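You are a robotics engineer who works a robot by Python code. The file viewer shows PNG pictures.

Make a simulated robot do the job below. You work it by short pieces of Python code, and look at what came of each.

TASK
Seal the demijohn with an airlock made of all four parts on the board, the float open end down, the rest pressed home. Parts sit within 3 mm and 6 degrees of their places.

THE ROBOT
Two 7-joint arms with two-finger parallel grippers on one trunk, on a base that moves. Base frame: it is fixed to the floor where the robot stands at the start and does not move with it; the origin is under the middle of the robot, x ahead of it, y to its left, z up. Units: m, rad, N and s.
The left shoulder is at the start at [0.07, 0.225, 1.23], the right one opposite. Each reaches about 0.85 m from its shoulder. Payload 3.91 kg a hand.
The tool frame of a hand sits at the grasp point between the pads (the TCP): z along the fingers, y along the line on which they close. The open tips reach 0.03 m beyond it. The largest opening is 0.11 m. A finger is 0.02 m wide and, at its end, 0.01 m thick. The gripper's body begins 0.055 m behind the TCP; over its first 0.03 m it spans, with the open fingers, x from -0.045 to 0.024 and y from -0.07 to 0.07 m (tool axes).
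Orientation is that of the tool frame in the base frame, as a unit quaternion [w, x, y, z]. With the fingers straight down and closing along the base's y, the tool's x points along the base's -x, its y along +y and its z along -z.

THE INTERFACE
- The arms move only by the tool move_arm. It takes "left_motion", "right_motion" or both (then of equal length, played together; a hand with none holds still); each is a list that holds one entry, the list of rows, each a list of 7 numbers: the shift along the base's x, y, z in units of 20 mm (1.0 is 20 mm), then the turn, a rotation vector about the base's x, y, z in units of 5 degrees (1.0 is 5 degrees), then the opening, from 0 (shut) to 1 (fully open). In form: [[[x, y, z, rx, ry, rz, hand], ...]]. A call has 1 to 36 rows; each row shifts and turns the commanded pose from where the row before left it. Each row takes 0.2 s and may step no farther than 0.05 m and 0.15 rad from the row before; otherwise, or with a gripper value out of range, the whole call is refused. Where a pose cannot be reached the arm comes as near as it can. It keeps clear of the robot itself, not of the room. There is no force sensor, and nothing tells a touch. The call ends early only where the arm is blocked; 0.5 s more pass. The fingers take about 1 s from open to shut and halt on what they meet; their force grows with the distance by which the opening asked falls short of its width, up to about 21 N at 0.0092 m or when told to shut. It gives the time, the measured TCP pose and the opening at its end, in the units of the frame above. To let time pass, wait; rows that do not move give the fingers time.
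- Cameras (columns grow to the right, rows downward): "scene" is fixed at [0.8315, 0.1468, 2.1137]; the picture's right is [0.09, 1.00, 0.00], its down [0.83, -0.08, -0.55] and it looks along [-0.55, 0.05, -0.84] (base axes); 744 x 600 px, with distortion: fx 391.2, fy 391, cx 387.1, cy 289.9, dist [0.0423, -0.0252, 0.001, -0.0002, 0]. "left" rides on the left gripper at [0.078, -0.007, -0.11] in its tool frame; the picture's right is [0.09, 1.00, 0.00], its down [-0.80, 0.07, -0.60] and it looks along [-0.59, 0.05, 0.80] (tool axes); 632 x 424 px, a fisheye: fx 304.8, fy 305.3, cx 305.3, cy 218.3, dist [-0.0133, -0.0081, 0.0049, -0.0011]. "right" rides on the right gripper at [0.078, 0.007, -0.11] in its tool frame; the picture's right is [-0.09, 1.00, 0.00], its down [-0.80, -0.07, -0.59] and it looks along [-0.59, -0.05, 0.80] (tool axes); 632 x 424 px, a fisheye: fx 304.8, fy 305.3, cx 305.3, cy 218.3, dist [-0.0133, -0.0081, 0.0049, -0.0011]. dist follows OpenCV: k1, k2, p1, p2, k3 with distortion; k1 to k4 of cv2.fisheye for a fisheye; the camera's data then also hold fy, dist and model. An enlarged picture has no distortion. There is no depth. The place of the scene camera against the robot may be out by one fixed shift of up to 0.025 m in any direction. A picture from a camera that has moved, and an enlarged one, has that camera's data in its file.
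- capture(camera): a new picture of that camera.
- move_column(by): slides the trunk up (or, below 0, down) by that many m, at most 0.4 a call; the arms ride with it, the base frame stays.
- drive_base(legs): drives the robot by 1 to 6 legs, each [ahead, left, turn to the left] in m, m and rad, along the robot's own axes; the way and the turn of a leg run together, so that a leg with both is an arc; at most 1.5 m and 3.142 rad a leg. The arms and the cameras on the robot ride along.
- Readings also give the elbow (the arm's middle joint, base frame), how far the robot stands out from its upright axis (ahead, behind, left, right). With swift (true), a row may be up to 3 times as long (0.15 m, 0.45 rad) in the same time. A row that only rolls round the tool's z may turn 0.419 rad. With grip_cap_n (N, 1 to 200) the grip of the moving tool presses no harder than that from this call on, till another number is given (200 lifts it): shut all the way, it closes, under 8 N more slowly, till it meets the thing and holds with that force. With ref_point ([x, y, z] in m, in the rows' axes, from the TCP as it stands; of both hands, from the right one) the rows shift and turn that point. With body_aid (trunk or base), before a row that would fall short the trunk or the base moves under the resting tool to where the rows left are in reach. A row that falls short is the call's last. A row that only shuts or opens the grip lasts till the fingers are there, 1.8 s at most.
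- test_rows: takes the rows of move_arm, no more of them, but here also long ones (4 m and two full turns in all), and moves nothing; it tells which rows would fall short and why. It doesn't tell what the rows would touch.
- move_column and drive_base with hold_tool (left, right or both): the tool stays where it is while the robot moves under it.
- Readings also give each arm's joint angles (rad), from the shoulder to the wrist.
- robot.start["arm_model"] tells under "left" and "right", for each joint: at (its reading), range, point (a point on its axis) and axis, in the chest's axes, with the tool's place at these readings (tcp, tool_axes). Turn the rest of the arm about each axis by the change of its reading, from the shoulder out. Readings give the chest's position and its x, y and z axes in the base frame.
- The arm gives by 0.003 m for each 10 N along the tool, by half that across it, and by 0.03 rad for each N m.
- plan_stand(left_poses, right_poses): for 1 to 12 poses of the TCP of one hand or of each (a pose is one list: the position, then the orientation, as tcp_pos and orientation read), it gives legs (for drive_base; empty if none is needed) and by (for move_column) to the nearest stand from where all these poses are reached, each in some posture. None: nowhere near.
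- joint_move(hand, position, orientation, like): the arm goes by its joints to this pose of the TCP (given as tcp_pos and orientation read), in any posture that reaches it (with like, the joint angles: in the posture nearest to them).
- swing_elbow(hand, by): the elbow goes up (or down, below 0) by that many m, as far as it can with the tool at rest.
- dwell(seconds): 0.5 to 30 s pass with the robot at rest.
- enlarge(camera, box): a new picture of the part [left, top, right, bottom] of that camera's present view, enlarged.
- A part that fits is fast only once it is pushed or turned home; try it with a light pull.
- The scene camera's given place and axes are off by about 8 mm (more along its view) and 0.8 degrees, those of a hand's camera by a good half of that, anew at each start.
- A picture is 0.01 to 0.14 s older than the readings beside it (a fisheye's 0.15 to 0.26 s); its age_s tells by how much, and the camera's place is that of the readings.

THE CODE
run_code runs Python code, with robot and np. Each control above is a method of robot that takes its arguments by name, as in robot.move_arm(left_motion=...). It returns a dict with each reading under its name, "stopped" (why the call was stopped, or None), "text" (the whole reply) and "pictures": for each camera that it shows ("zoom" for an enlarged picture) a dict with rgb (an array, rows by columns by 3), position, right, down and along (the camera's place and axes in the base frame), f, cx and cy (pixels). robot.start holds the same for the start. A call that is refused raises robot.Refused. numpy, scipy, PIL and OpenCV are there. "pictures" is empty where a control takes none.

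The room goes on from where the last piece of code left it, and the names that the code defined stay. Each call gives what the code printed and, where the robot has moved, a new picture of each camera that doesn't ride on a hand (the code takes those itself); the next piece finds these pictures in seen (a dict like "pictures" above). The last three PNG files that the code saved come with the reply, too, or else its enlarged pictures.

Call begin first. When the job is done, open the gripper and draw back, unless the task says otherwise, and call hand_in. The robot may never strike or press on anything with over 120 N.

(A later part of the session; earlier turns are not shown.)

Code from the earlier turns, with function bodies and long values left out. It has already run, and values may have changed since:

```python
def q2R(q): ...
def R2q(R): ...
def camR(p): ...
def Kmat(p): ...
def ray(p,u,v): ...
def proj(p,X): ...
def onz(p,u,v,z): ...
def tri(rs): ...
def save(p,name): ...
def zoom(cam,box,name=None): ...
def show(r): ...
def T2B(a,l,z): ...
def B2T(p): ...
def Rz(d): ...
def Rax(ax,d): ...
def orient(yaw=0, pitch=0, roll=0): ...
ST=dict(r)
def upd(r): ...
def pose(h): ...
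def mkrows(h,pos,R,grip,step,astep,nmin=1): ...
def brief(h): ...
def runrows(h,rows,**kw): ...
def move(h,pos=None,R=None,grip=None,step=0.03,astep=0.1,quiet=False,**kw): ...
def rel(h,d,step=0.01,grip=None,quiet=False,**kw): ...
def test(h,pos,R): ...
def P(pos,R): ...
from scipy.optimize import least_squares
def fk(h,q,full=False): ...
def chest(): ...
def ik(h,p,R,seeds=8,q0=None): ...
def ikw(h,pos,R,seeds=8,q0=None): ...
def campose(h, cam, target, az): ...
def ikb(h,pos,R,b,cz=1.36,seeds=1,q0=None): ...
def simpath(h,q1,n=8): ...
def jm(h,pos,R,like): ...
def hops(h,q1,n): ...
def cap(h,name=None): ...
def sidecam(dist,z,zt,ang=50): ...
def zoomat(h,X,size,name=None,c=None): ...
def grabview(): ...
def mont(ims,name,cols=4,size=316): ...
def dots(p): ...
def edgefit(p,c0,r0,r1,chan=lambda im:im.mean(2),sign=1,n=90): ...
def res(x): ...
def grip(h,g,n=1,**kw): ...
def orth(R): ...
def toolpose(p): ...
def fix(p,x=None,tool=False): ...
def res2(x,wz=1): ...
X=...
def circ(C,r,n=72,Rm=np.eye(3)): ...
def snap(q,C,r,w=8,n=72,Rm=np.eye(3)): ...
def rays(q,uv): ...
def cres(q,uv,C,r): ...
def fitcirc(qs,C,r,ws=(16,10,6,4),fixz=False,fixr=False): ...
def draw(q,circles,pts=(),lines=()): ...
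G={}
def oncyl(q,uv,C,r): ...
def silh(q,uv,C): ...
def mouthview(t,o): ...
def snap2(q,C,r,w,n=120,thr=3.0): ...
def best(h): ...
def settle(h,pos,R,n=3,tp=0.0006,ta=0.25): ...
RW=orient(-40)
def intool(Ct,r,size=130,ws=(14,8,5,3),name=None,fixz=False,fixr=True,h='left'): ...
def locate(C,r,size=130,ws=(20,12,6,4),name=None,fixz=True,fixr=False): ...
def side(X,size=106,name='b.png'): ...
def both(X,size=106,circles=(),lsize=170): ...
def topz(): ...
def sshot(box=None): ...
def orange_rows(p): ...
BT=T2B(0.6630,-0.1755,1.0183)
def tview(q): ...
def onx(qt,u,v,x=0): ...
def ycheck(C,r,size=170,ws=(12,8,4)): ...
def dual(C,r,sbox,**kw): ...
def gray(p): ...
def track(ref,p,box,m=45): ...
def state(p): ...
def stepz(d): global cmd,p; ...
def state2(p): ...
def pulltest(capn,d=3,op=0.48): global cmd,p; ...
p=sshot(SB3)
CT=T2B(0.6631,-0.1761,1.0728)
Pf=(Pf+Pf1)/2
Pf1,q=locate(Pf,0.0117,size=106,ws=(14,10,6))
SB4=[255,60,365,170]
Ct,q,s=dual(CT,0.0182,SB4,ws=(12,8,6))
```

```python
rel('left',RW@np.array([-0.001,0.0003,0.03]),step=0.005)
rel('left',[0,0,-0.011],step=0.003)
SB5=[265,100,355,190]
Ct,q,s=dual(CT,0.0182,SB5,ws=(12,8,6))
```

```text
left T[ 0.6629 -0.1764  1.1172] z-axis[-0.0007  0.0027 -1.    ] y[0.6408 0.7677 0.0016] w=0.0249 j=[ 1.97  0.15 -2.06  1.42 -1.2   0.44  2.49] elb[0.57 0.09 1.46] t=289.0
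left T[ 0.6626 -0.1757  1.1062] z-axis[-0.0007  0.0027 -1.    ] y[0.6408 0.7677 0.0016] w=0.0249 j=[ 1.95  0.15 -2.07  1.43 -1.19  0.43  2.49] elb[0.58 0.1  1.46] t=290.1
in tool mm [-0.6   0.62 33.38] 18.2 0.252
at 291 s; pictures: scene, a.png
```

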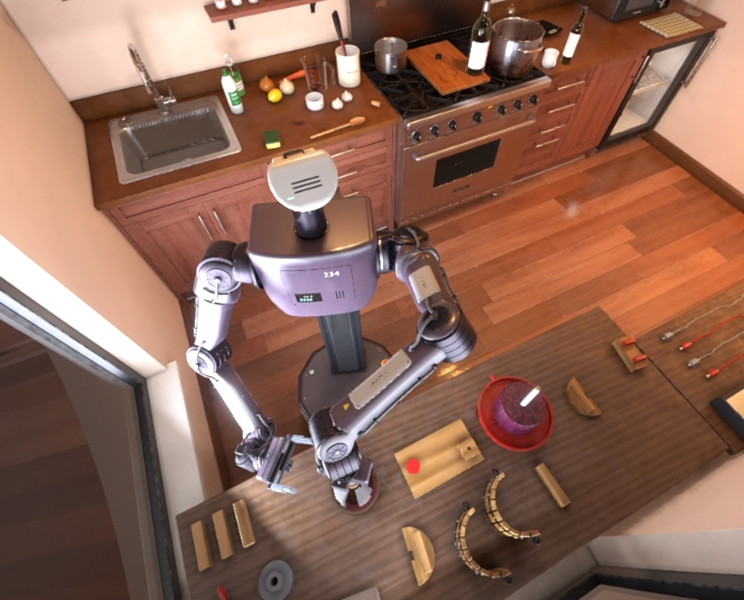

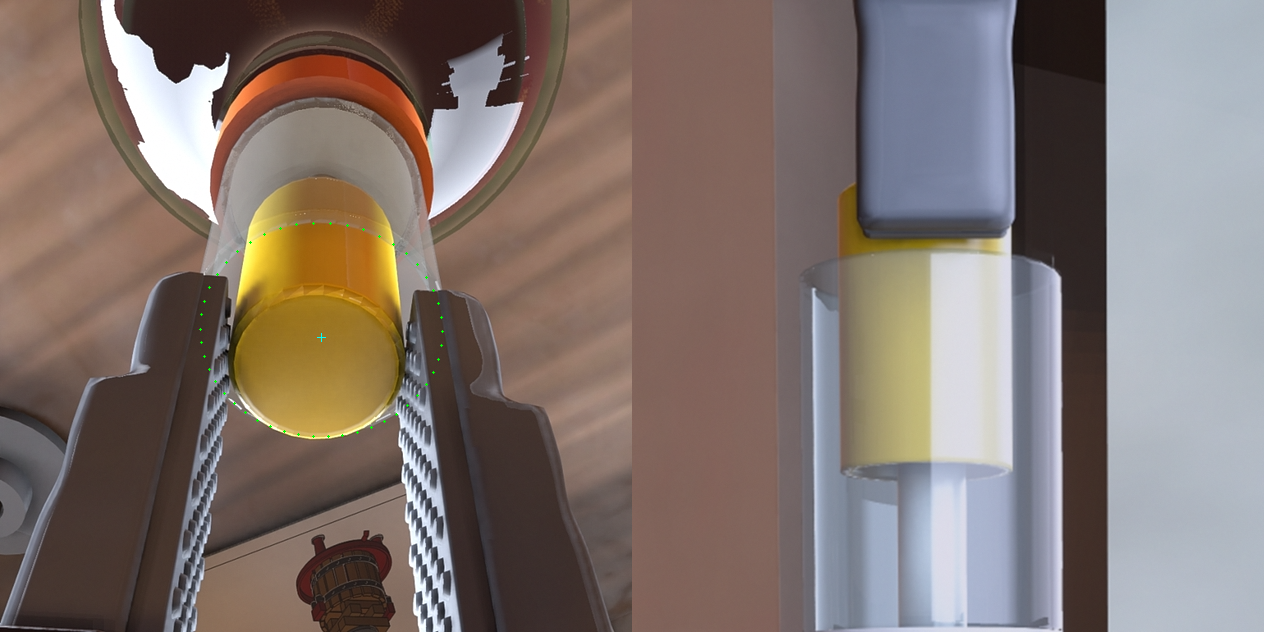

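```python
rel('left',RW@np.array([-0.001,0.0004,0.002]),step=0.003)
Ct,q,s=dual(CT,0.0182,SB5,ws=(12,8,6))
```

```text
left T[ 0.664  -0.1785  1.1039] z-axis[-0.0007  0.0027 -1.    ] y[0.6408 0.7677 0.0016] w=0.0249 j=[ 1.94  0.15 -2.07  1.42 -1.19  0.42  2.48] elb[0.58 0.09 1.45] t=291.3
in tool mm [ 0.82  0.37 31.17] 18.2 0.223
at 292 s; pictures: scene, a.png
```

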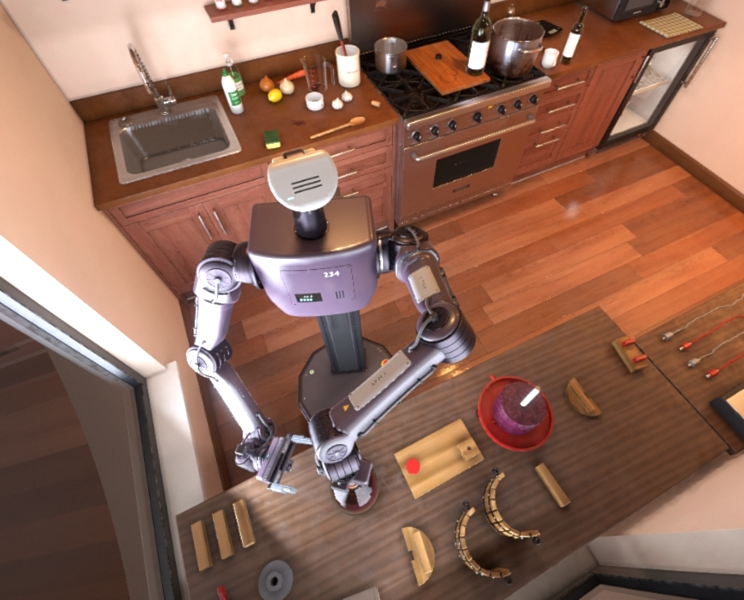

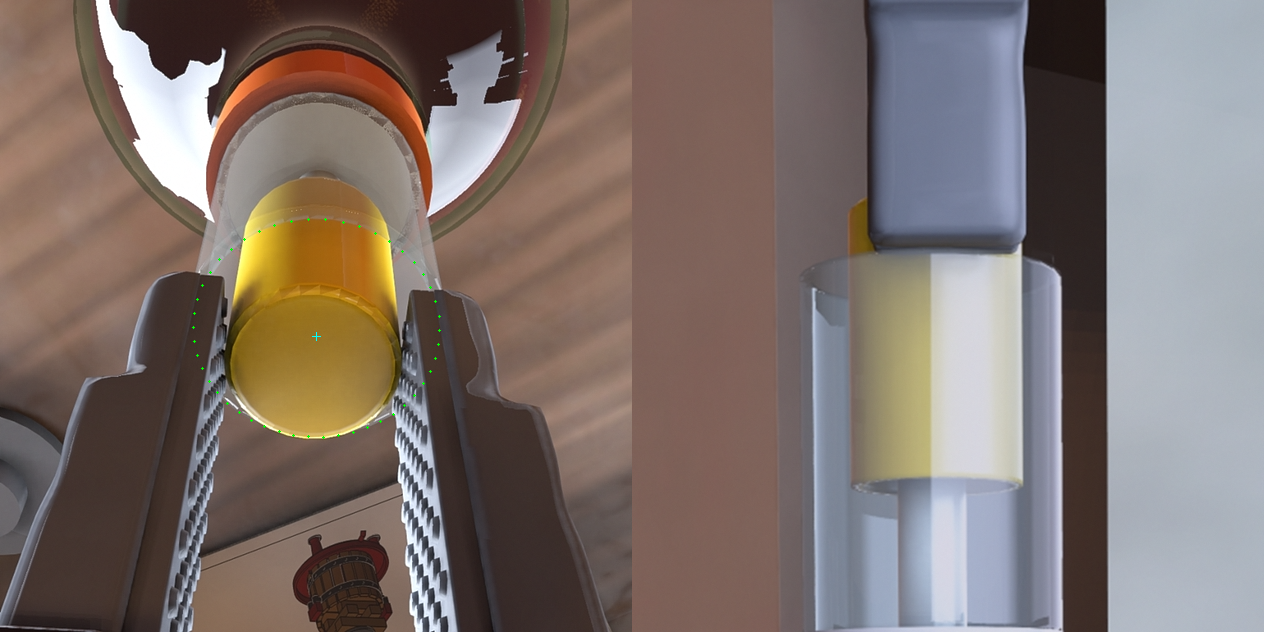

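```python
grip('left',0.0,grip_cap_n=1);upd(robot.dwell(seconds=0.5))
grip('left',0.275);upd(robot.dwell(seconds=1.0));print(ST['left_gripper_width'])
a0=sshot([260,110,360,210])
rel('left',[0,0,0.025],step=0.006,grip=0.275)
grip('left',0.6,grip_cap_n=200)
SB6=[255,110,365,220]
Ct,q,s=dual(CT,0.0182,SB6,ws=(12,8,6),size=130)
```

```text
0.0307
left T[ 0.6637 -0.1777  1.1282] z-axis[ 0.0055  0.0014 -1.    ] y[0.6393 0.769  0.0046] w=0.0307 j=[ 1.99  0.15 -2.06  1.43 -1.21  0.46  2.49] elb[0.57 0.09 1.47] t=296.6
in tool mm [ 1.37 -0.12 56.37] 18.2 0.177
at 298 s; pictures: scene, a.png
```

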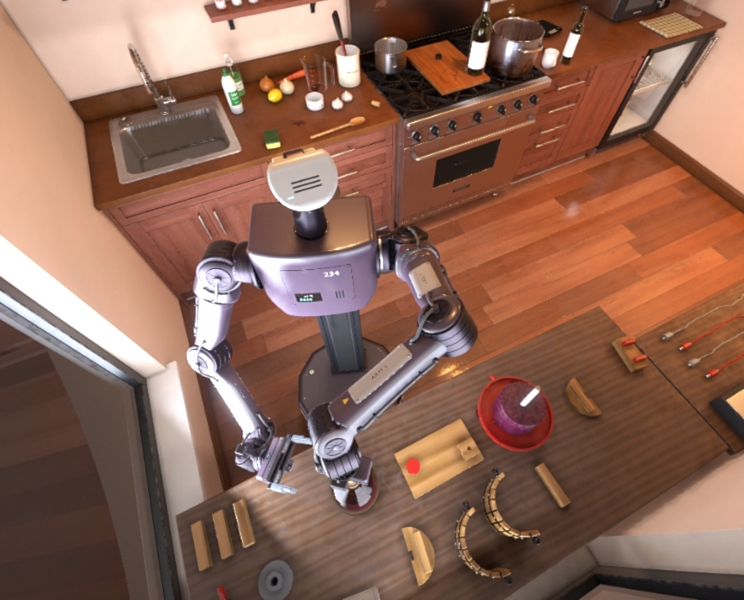

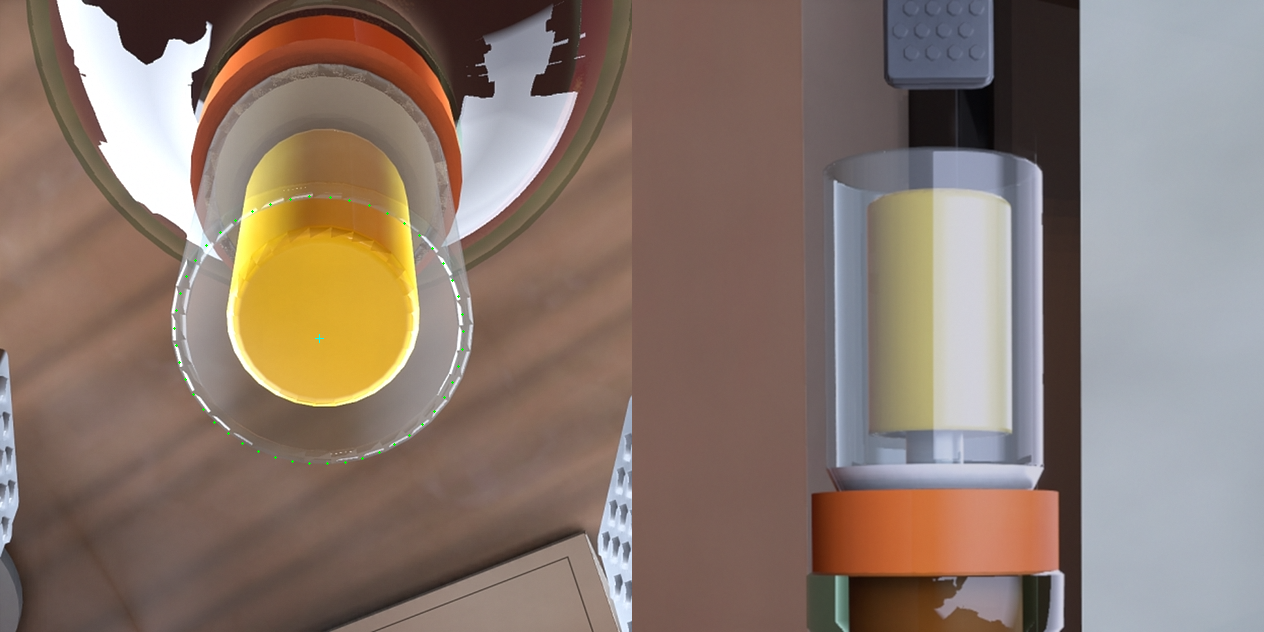

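```python
RC=orient(-85)
move('left',CT+[0,0,0.09],RW)
move('left',T2B(0.68,0.02,1.15),orient(-60),grip=0.62)
Pk=G['cap'][0].copy()
move('left',Pk+[0,0,0.16],RC)
move('left',Pk+[0,0,0.07],RC,step=0.02)
Pk1,q=locate(Pk,0.0214,size=150,name='a.png',ws=(14,10,6))
c=cap('left','l.png')
```

```text
left T[ 0.6637 -0.1751  1.1636] z-axis[-0.001  -0.0017 -1.    ] y[ 0.6456  0.7637 -0.002 ] w=0.0657 j=[ 2.05  0.16 -2.03  1.43 -1.26  0.52  2.46] elb[0.56 0.1  1.48] t=298.7
left T[0.6785 0.0199 1.1497] z-axis[ 0.0041  0.0018 -1.    ] y[0.8641 0.5033 0.0044] w=0.0683 j=[ 2.23  0.72 -2.25  1.88 -1.23  0.39  1.94] elb[0.55 0.27 1.49] t=301.1
left T[0.6845 0.0056 0.9589] z-axis[ 0.0004  0.0028 -1.    ] y[0.996  0.089  0.0006] w=0.0683 j=[ 1.68  0.65 -2.18  1.64 -1.03  0.04  1.42] elb[0.6  0.24 1.37] t=303.1
left T[0.6858 0.0059 0.8656] z-axis[-0.0016 -0.0012 -1.    ] y[ 0.9966  0.0818 -0.0017] w=0.0683 j=[ 1.46  0.54 -2.22  1.42 -0.86  0.    1.35] elb[0.6  0.21 1.32] t=304.5
found [0.6847 0.0055 0.7981] 21.37 0.097
at 305 s; pictures: scene, a.png, l.png
```

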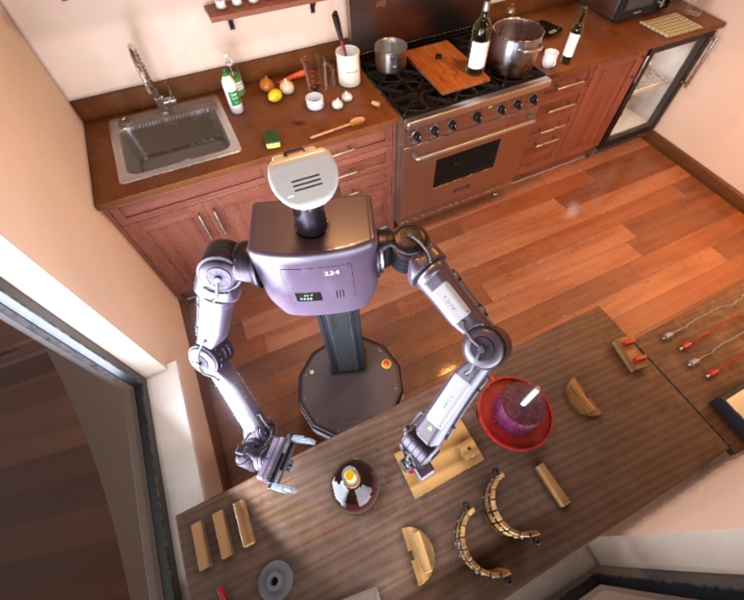

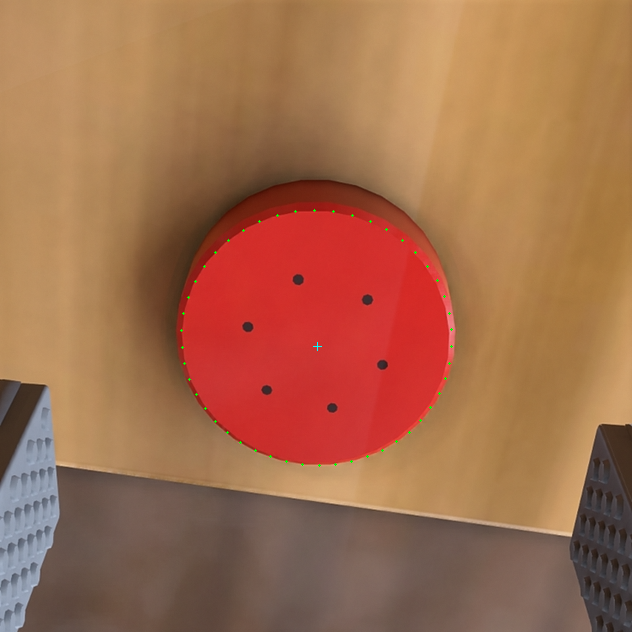

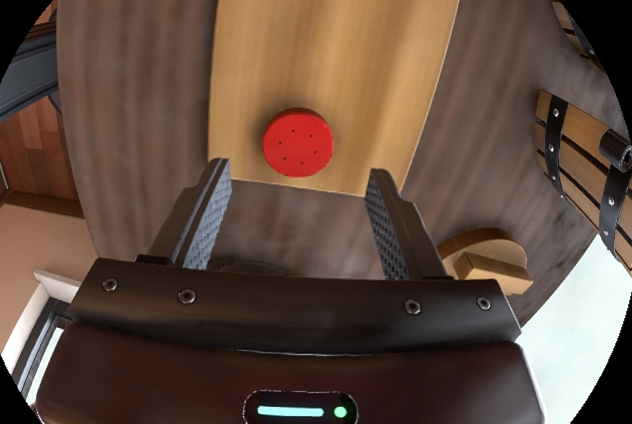

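```python
Pk=(Pk+Pk1)/2
rel('left',Pk+[0,0,0.036]-best('left')[0],step=0.008)
upd(robot.dwell(seconds=0.5));Ct,q=ycheck(Pk,0.0214,size=150)
if np.linalg.norm(Ct[:2])<0.004:
    rel('left',best('left')[1]@(Ct-np.array([0,0,0.0212])),step=0.004)
    upd(robot.dwell(seconds=0.5));Ct,q=ycheck(Pk,0.0214,size=150)
save(draw(q,[(Ct,0.0214)],[Ct]),'a.png')
def capdots(q):
    d=dots(q)
    def f(x):
        X=x[:3]+np.array([[np.cos(x[3]+k*np.pi/3),np.sin(x[3]+k*np.pi/3),0] for k in range(6)])*RD
        uv=proj(q,X);D_=d[:,None]-uv[None];i=np.linalg.norm(D_,axis=2).argmin(1);return D_[np.arange(len(d)),i].ravel()
    s=min((least_squares(f,np.r_[Ct,a],x_scale=[.001,.001,.001,.1]) for a in(0,0.35,0.7)),key=lambda s:s.cost);return s.x[:3]*1000,len(d),np.abs(s.fun).max()
RD=np.mean(np.linalg.norm(X[:6]-X[:6].mean(0),axis=1));print(RD,capdots(q))
```

```text
left T[0.685  0.0088 0.8352] z-axis[-0.0032 -0.0024 -1.    ] y[ 0.9965  0.0835 -0.0034] w=0.0683 j=[ 1.35  0.54 -2.14  1.33 -0.86 -0.04  1.28] elb[0.59 0.21 1.29] t=306.5
in tool mm [-1.25 -0.72 36.79] 21.4 0.139
left T[0.6843 0.0055 0.8188] z-axis[-0.0032 -0.0024 -1.    ] y[ 0.9965  0.0835 -0.0034] w=0.0683 j=[ 1.31  0.51 -2.15  1.28 -0.83 -0.04  1.26] elb[0.59 0.2  1.27] t=308.2
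in tool mm [ 0.    0.18 20.92] 21.4 0.097
0.011062520233273554 (array([ 0.5748, -0.1092, 19.9796]), 6, np.float64(0.06211734318509343))
at 309 s; pictures: scene, a.png
```

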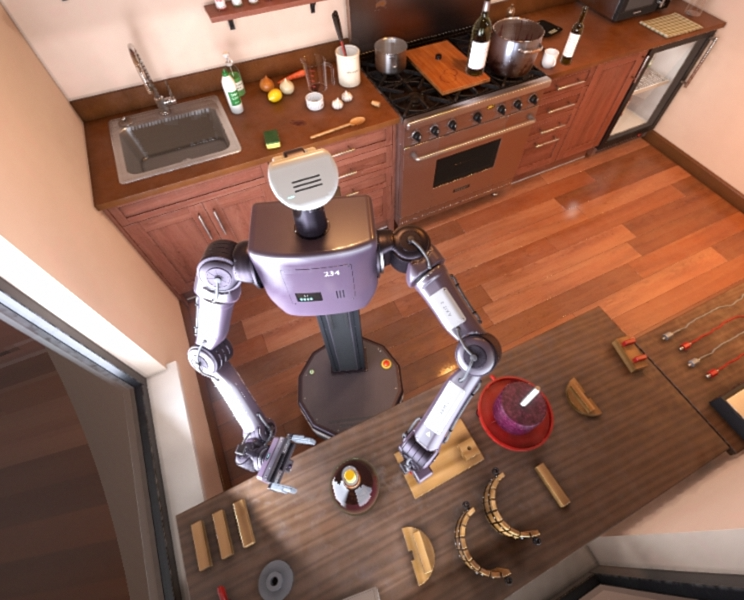

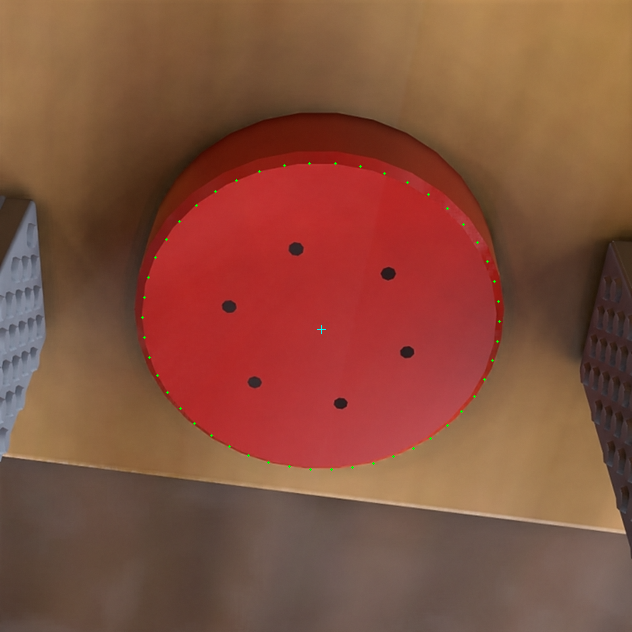

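```python
grip('left',0.45);grip('left',0.0,grip_cap_n=200);upd(robot.dwell(seconds=0.5));print(brief('left'))
rel('left',[0,0,0.03],step=0.008);rel('left',[0,0,0.12],step=0.03)
upd(robot.dwell(seconds=0.5));Ct,q=intool([0,0,0.0205],0.0214,size=150,fixz=True);HK=capdots(q);print(HK)
if HK[1]==6 and abs(HK[0][2]-20)<3:
    move('left',T2B(0.68,0.0,1.16),orient(-60))
    move('left',CT+[0,0,0.09],RW)
    move('left',CT+[0,0,0.052],RW,step=0.012)
    SB7=[255,70,365,180]
    Ct,q,s=dual(CT,0.0182,SB7,ws=(12,8,6))
```

```text
left T[0.685  0.0065 0.8198] z-axis[ 0.0008 -0.0044 -1.    ] y[0.9969 0.0791 0.0005] w=0.0426 j=[ 1.31  0.51 -2.14  1.28 -0.83 -0.04  1.26] elb[0.59 0.2  1.28] t=311.0
left T[0.6846 0.0042 0.8487] z-axis[ 0.0008 -0.0044 -1.    ] y[0.9969 0.0791 0.0005] w=0.0426 j=[ 1.37  0.56 -2.12  1.38 -0.89 -0.05  1.28] elb[0.59 0.21 1.3 ] t=312.2
left T[0.6856 0.0077 0.9695] z-axis[-0.002 -0.004 -1.   ] y[ 0.9969  0.0791 -0.0023] w=0.0426 j=[ 1.62  0.7  -2.04  1.65 -1.12 -0.    1.38] elb[0.59 0.25 1.36] t=313.6
in tool mm [ 0.22 -0.14 20.5 ] 21.4 0.156
(array([ 0.5235, -0.0698, 20.2447]), 6, np.float64(0.10187696534399038))
left T[ 0.6801 -0.002   1.1611] z-axis[ 0.  0. -1.] y[0.8641 0.5033 0.    ] w=0.0426 j=[ 2.17  0.68 -2.13  1.83 -1.3   0.39  1.95] elb[0.56 0.26 1.49] t=316.1
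left T[ 0.6625 -0.1762  1.1608] z-axis[ 0.  0. -1.] y[0.6471 0.7624 0.    ] w=0.0426 j=[ 2.04  0.16 -2.03  1.42 -1.26  0.51  2.46] elb[0.57 0.1  1.48] t=317.8
left T[ 0.6635 -0.1761  1.1246] z-axis[-0.0007  0.0027 -1.    ] y[0.6393 0.769  0.0016] w=0.0426 j=[ 1.97  0.16 -2.04  1.42 -1.23  0.44  2.48] elb[0.58 0.1  1.47] t=319.8
in tool mm [ 0.3   0.03 51.49] 18.2 0.209
at 320 s; pictures: scene, a.png
```

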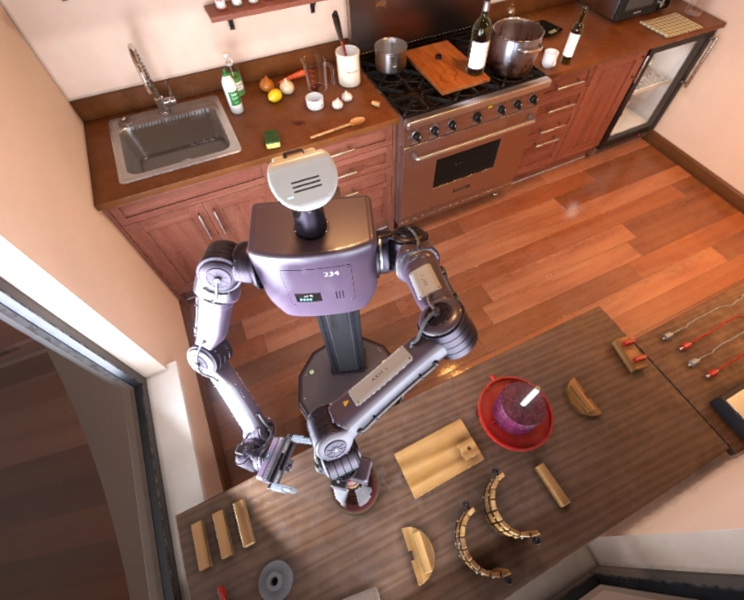

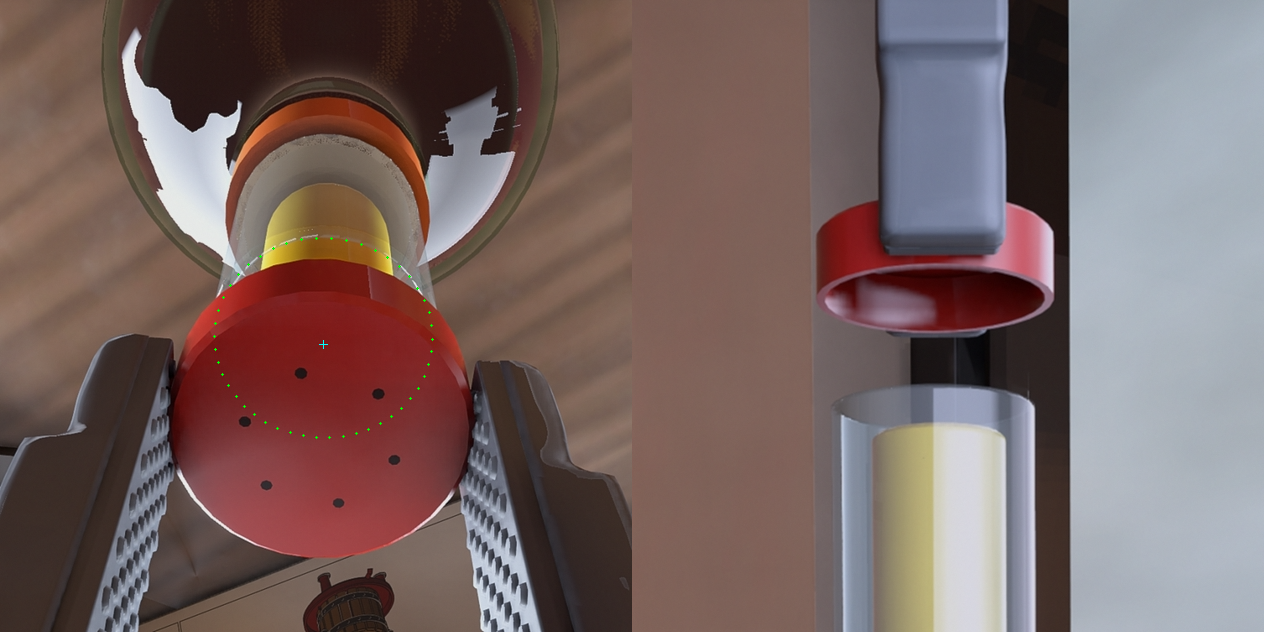

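```python
rel('left',[0,0,-0.016],step=0.003)
SB8=[270,95,350,175]
upd(robot.dwell(seconds=0.5))
p_,R_=best('left');Cb_,q=intool(R_.T@(BT-p_),0.0215,size=150,fixz=True,ws=(8,5,3))
s=sshot(SB8);mont([draw(q,[(Cb_,0.0215)],[Cb_]),s],'a.png',2,632)
```

```text
left T[ 0.663  -0.1777  1.1091] z-axis[-0.0007  0.0027 -1.    ] y[0.6393 0.769  0.0016] w=0.0426 j=[ 1.95  0.15 -2.07  1.42 -1.19  0.43  2.49] elb[0.58 0.1  1.46] t=321.8
in tool mm [ 1.55  0.53 90.28] 21.5 0.061
at 322 s; pictures: scene, a.png
```

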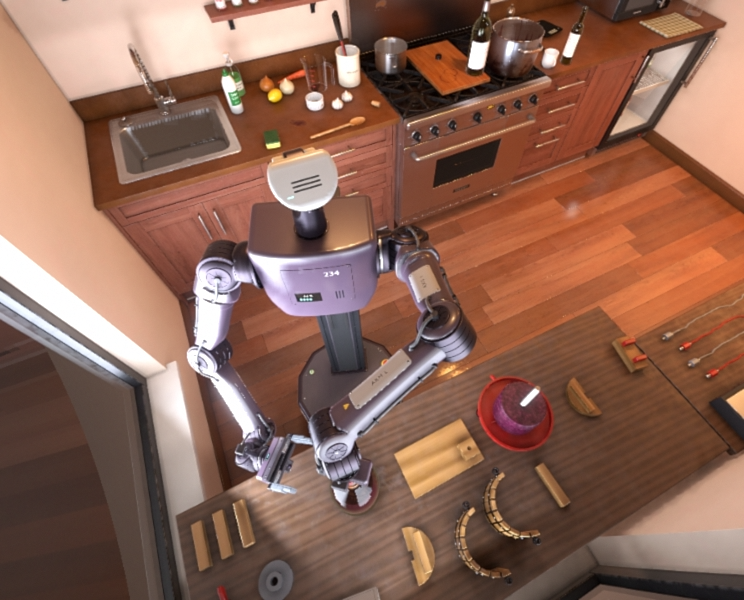

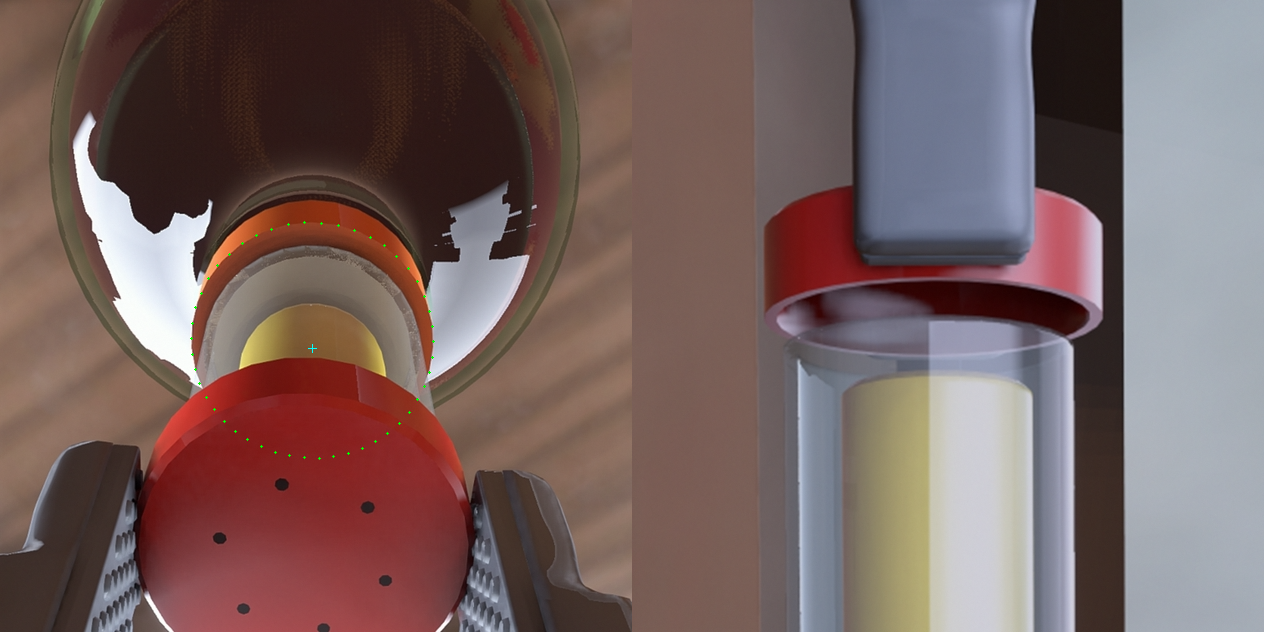

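```python
rel('left',RW@np.array([0.0005,0.0003,0.002]),step=0.003)
z1=best('left')[0][2];cmd=0;ims=[]
SB9=[258,112,362,216]
for d in (-5,-4,-2,-2):
    rel('left',[0,0,d/1000],step=0.0015,quiet=True);cmd+=d;upd(robot.dwell(seconds=0.5));ims.append(sshot(SB9));print(cmd,round((best('left')[0][2]-z1)*1000,1),B2T(best('left')[0]),ST['chest position'])
mont(ims,'a.png',2,632)
```

```text
left T[ 0.6635 -0.176   1.1078] z-axis[-0.0007  0.0027 -1.    ] y[0.6408 0.7677 0.0016] w=0.0426 j=[ 1.94  0.15 -2.07  1.43 -1.19  0.42  2.49] elb[0.58 0.09 1.46] t=322.9
-5 -4.7 [ 0.6646 -0.1762  1.1025] [0.1616, 0.0342, 1.3566]
-9 -8.4 [ 0.6633 -0.1764  1.0988] [0.1616, 0.0341, 1.3566]
-11 -11.1 [ 0.6636 -0.1764  1.0961] [0.1617, 0.0341, 1.3566]
-13 -11.7 [ 0.6635 -0.1765  1.0955] [0.1615, 0.034, 1.3566]
at 328 s; pictures: scene, a.png
```

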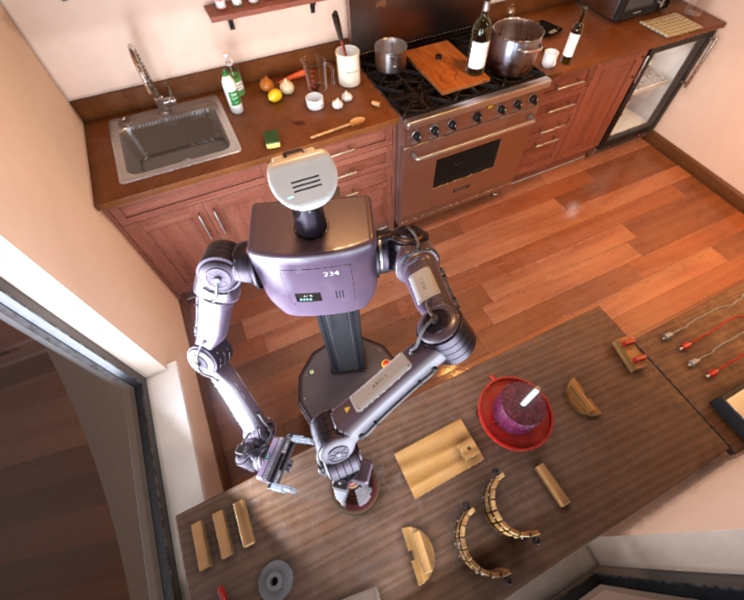

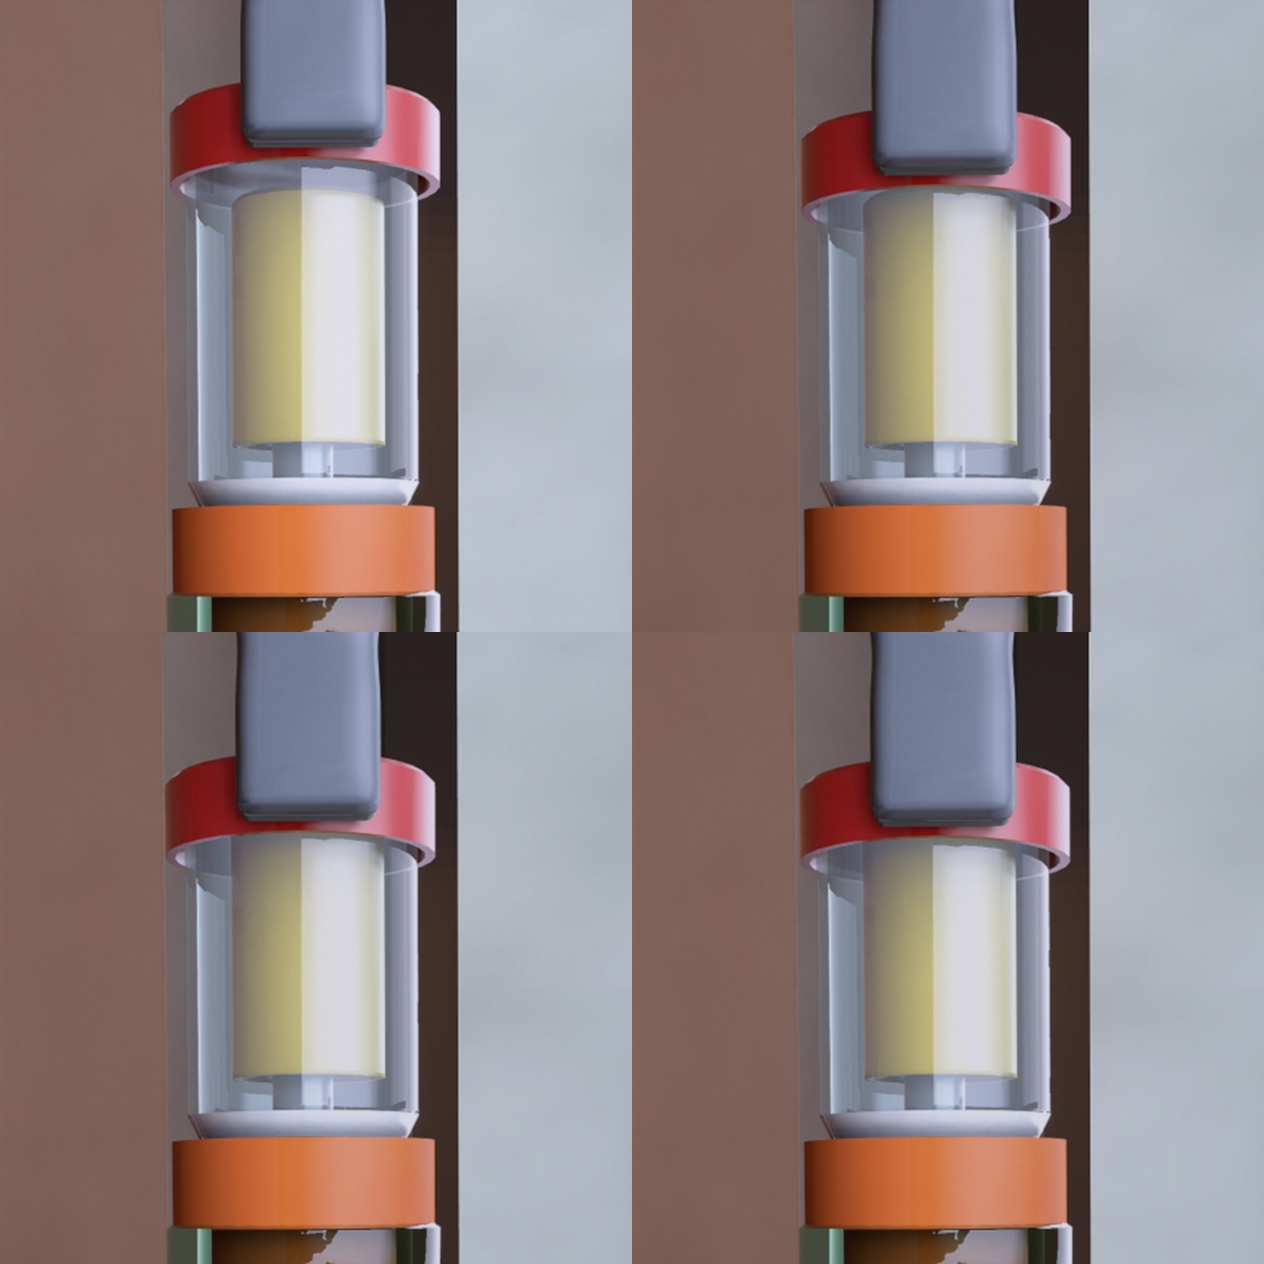

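```python
SB10=[255,115,367,227]
ref=sshot(SB10);save(ref,'b.png')
ims=[]
def stepz(d):
    global cmd,p
    rel('left',[0,0,d/1000],step=0.0015,quiet=True);cmd+=d;upd(robot.dwell(seconds=0.5));p=sshot(SB10);print(cmd,round((best('left')[0][2]-z1)*1000,1),ST['chest position'])
for d in (-3,-3.5): stepz(d)
ims.append(p)
stepz(7)
grip('left',0.49,grip_cap_n=200);upd(robot.dwell(seconds=0.5));ims.append(sshot(SB10))
grip('left',0.0,grip_cap_n=1.5);upd(robot.dwell(seconds=1.0));print(ST['left_gripper_width'])
stepz(2.5);stepz(2.5);ims.append(p)
mont(ims,'a.png',3,632)
```

```text
-16 -11.8 [0.1603, 0.0344, 1.3568]
-19.5 -11.8 [0.1591, 0.0354, 1.3567]
-12.5 -11.5 [0.162, 0.0348, 1.3579]
0.0431
-10.0 -10.5 [0.162, 0.0344, 1.3579]
-7.5 -7.2 [0.162, 0.0343, 1.3579]
at 339 s; pictures: scene, b.png, a.png
```

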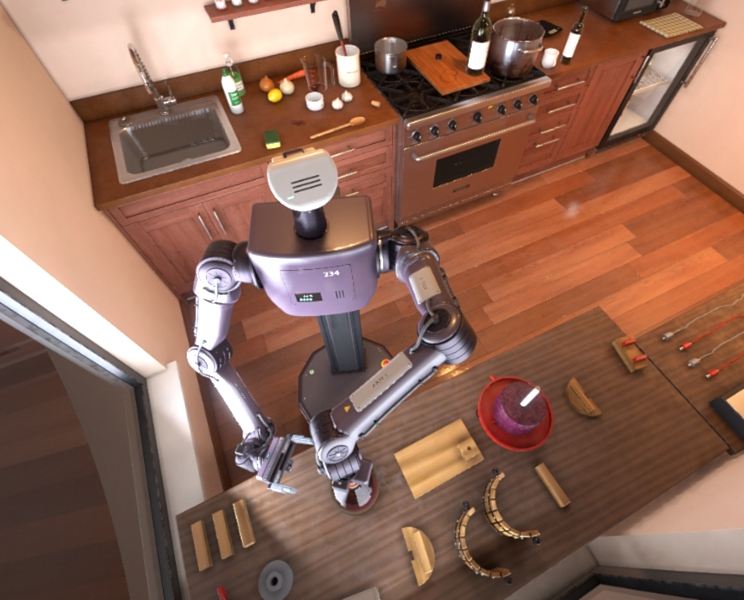

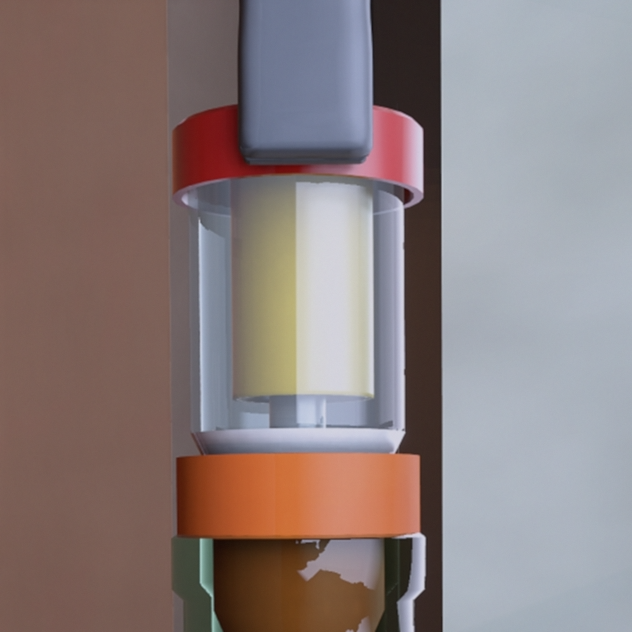

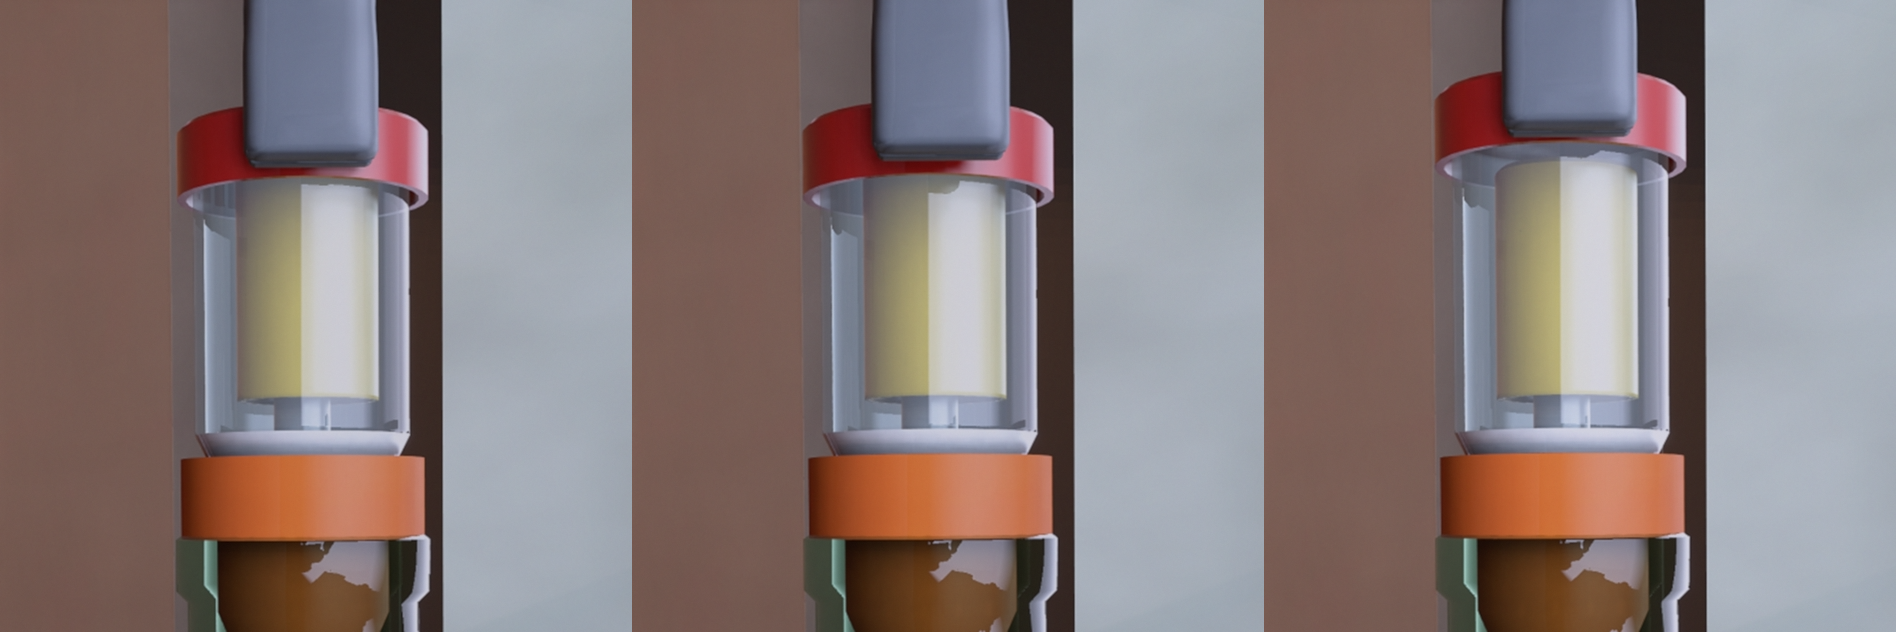

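```python
def cstate(p):
    n=track(ref,p,(395,525,435,600),40);b=track(ref,p,(390,435,432,480),40)
    c1=track(ref,p,(385,100,438,215),45);c2=track(ref,p,(160,105,215,215),45);c=(c1+c2)/2;f=track(ref,p,(225,120,275,175),45)
    return 'cap up %.2f side %.2f (L/R dz %.2f)| finger up %.2f side %.2f | bung up %.2f'%(-(c[1]-b[1])/5.75,(c[0]-b[0])/5.75,(c1[1]-c2[1])/5.75,-(f[1]-b[1])/6.2,(f[0]-b[0])/6.2,-(b[1]-n[1])/5.7)
for i in ims: print(cstate(i))
def stepv(x,z):
    global cmd,p
    rel('left',RW[:,0]*x/1000+[0,0,z/1000],step=0.0015,quiet=True);cmd+=z;upd(robot.dwell(seconds=0.5));p=sshot(SB10);print(x,cmd,cstate(p))
grip('left',0.0,grip_cap_n=200);upd(robot.dwell(seconds=0.5))
for d in (-2.5,-1.5,-1.5,-3,-3,-3.5): stepv(0,d)
stepv(0,10)
grip('left',0.49,grip_cap_n=200);upd(robot.dwell(seconds=0.5));print('open',cstate(sshot(SB10)))
grip('left',0.0,grip_cap_n=1);upd(robot.dwell(seconds=1.0));print('weak',ST['left_gripper_width'],cstate(sshot(SB10)))
ims=[]
for x in (2.5,-5,2.5): stepv(x,0);ims.append(p)
mont(ims,'a.png',3,560)
```

```text
cap up -0.02 side -0.09 (L/R dz -0.07)| finger up -0.14 side 0.00 | bung up -0.01
cap up 0.22 side -0.35 (L/R dz -0.10)| finger up 0.71 side 0.32 | bung up 0.03
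cap up 5.48 side -0.26 (L/R dz -0.05)| finger up 4.93 side 0.00 | bung up 0.01
0 -10.0 cap up 2.44 side -0.96 (L/R dz -0.06)| finger up 1.91 side -0.65 | bung up 0.01
0 -11.5 cap up 1.17 side -0.43 (L/R dz -0.03)| finger up 0.69 side -0.32 | bung up 0.04
0 -13.0 cap up -0.01 side 0.00 (L/R dz -0.01)| finger up -0.44 side 0.16 | bung up 0.01
0 -16.0 cap up -0.12 side -0.17 (L/R dz -0.09)| finger up -0.60 side 0.00 | bung up 0.04
0 -19.0 cap up -0.10 side -0.17 (L/R dz -0.09)| finger up -0.58 side 0.16 | bung up 0.03
0 -22.5 cap up -0.01 side -0.17 (L/R dz -0.06)| finger up -0.51 side 0.48 | bung up 0.01
0 -12.5 cap up 0.19 side -0.26 (L/R dz 0.03)| finger up -0.27 side 0.00 | bung up 0.01
open cap up 0.13 side -0.35 (L/R dz -0.01)| finger up 0.17 side 0.00 | bung up -0.13
weak 0.043 cap up 0.14 side -0.17 (L/R dz -0.45)| finger up -0.13 side 0.16 | bung up -0.13
2.5 -12.5 cap up -0.35 side -1.74 (L/R dz -0.94)| finger up -0.89 side -1.61 | bung up 0.83
-5 -12.5 cap up 0.92 side 0.96 (L/R dz 0.75)| finger up 0.57 side 1.77 | bung up -0.25
2.5 -12.5 cap up 0.39 side -0.26 (L/R dz 0.06)| finger up -0.09 side 0.16 | bung up 0.17
at 359 s; pictures: scene, a.png
```

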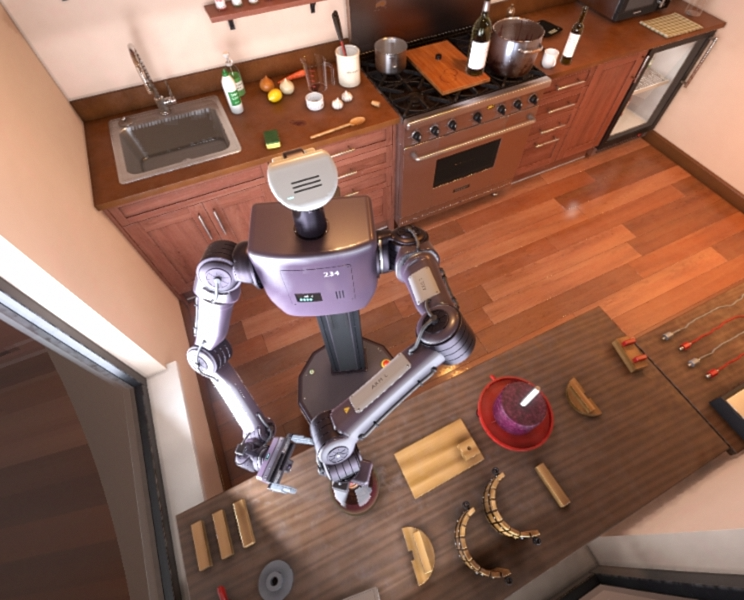

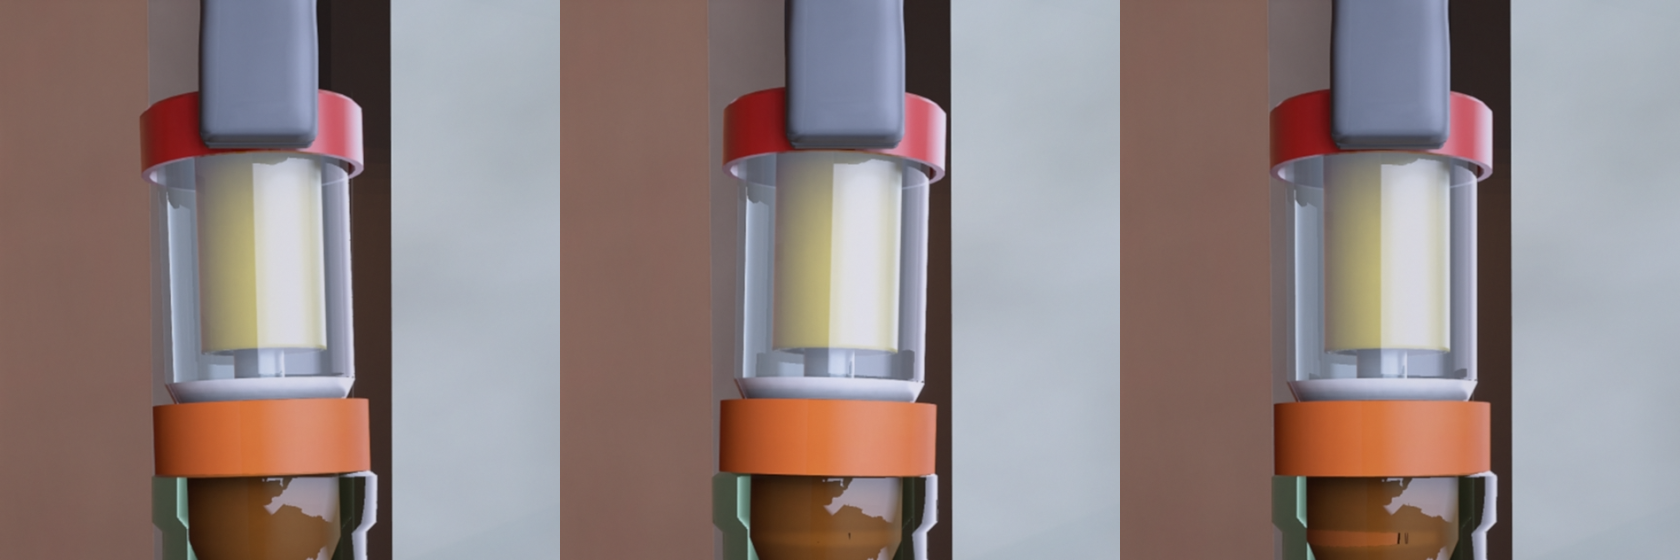

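```python
def cstate(p):
    n=track(ref,p,(395,525,435,600),40);n2=track(ref,p,(160,525,215,600),40)
    b=track(ref,p,(390,435,432,480),40);b2=track(ref,p,(165,435,205,480),40);bb=(b+b2)/2;nn=(n+n2)/2
    c1=track(ref,p,(385,100,438,215),45);c2=track(ref,p,(160,105,215,215),45);c=(c1+c2)/2;f=track(ref,p,(225,120,275,175),45)
    return 'cap up %.2f side %.2f tilt %.2f| finger up %.2f side %.2f | bung up %.2f side %.2f tilt %.2f'%(-(c[1]-bb[1])/5.75,(c[0]-bb[0])/5.75,(c1[1]-c2[1])/5.75,-(f[1]-nn[1])/6.2,(f[0]-nn[0])/6.2,-(bb[1]-nn[1])/5.7,(bb[0]-nn[0])/5.7,(b[1]-b2[1])/5.7)
grip('left',0.49,grip_cap_n=200);upd(robot.dwell(seconds=0.5));a0=sshot(SB10);print('open',cstate(a0))
grip('left',0.0,grip_cap_n=1);upd(robot.dwell(seconds=1.0));print('weak',ST['left_gripper_width'],cstate(sshot(SB10)))
for d in (1.2,1.2,1.2): stepv(0,d)
mont([a0,p],'a.png',2,632)
```

```text
open cap up 0.25 side -0.35 tilt -0.04| finger up 0.26 side -0.08 | bung up -0.19 side -0.09 tilt -0.02
weak 0.0431 cap up 0.30 side -0.43 tilt -0.10| finger up -0.20 side -0.40 | bung up -0.06 side -0.44 tilt -0.09
0 -11.3 cap up 0.30 side -0.43 tilt -0.10| finger up -0.20 side -0.40 | bung up -0.05 side -0.44 tilt -0.10
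0 -10.100000000000001 cap up 0.31 side -0.35 tilt -0.11| finger up 0.99 side 0.00 | bung up 1.20 side -0.18 tilt -0.03
0 -8.900000000000002 cap up 0.42 side -0.35 tilt -0.09| finger up 2.72 side -0.24 | bung up 2.87 side -0.35 tilt -0.06
at 366 s; pictures: scene, a.png
```

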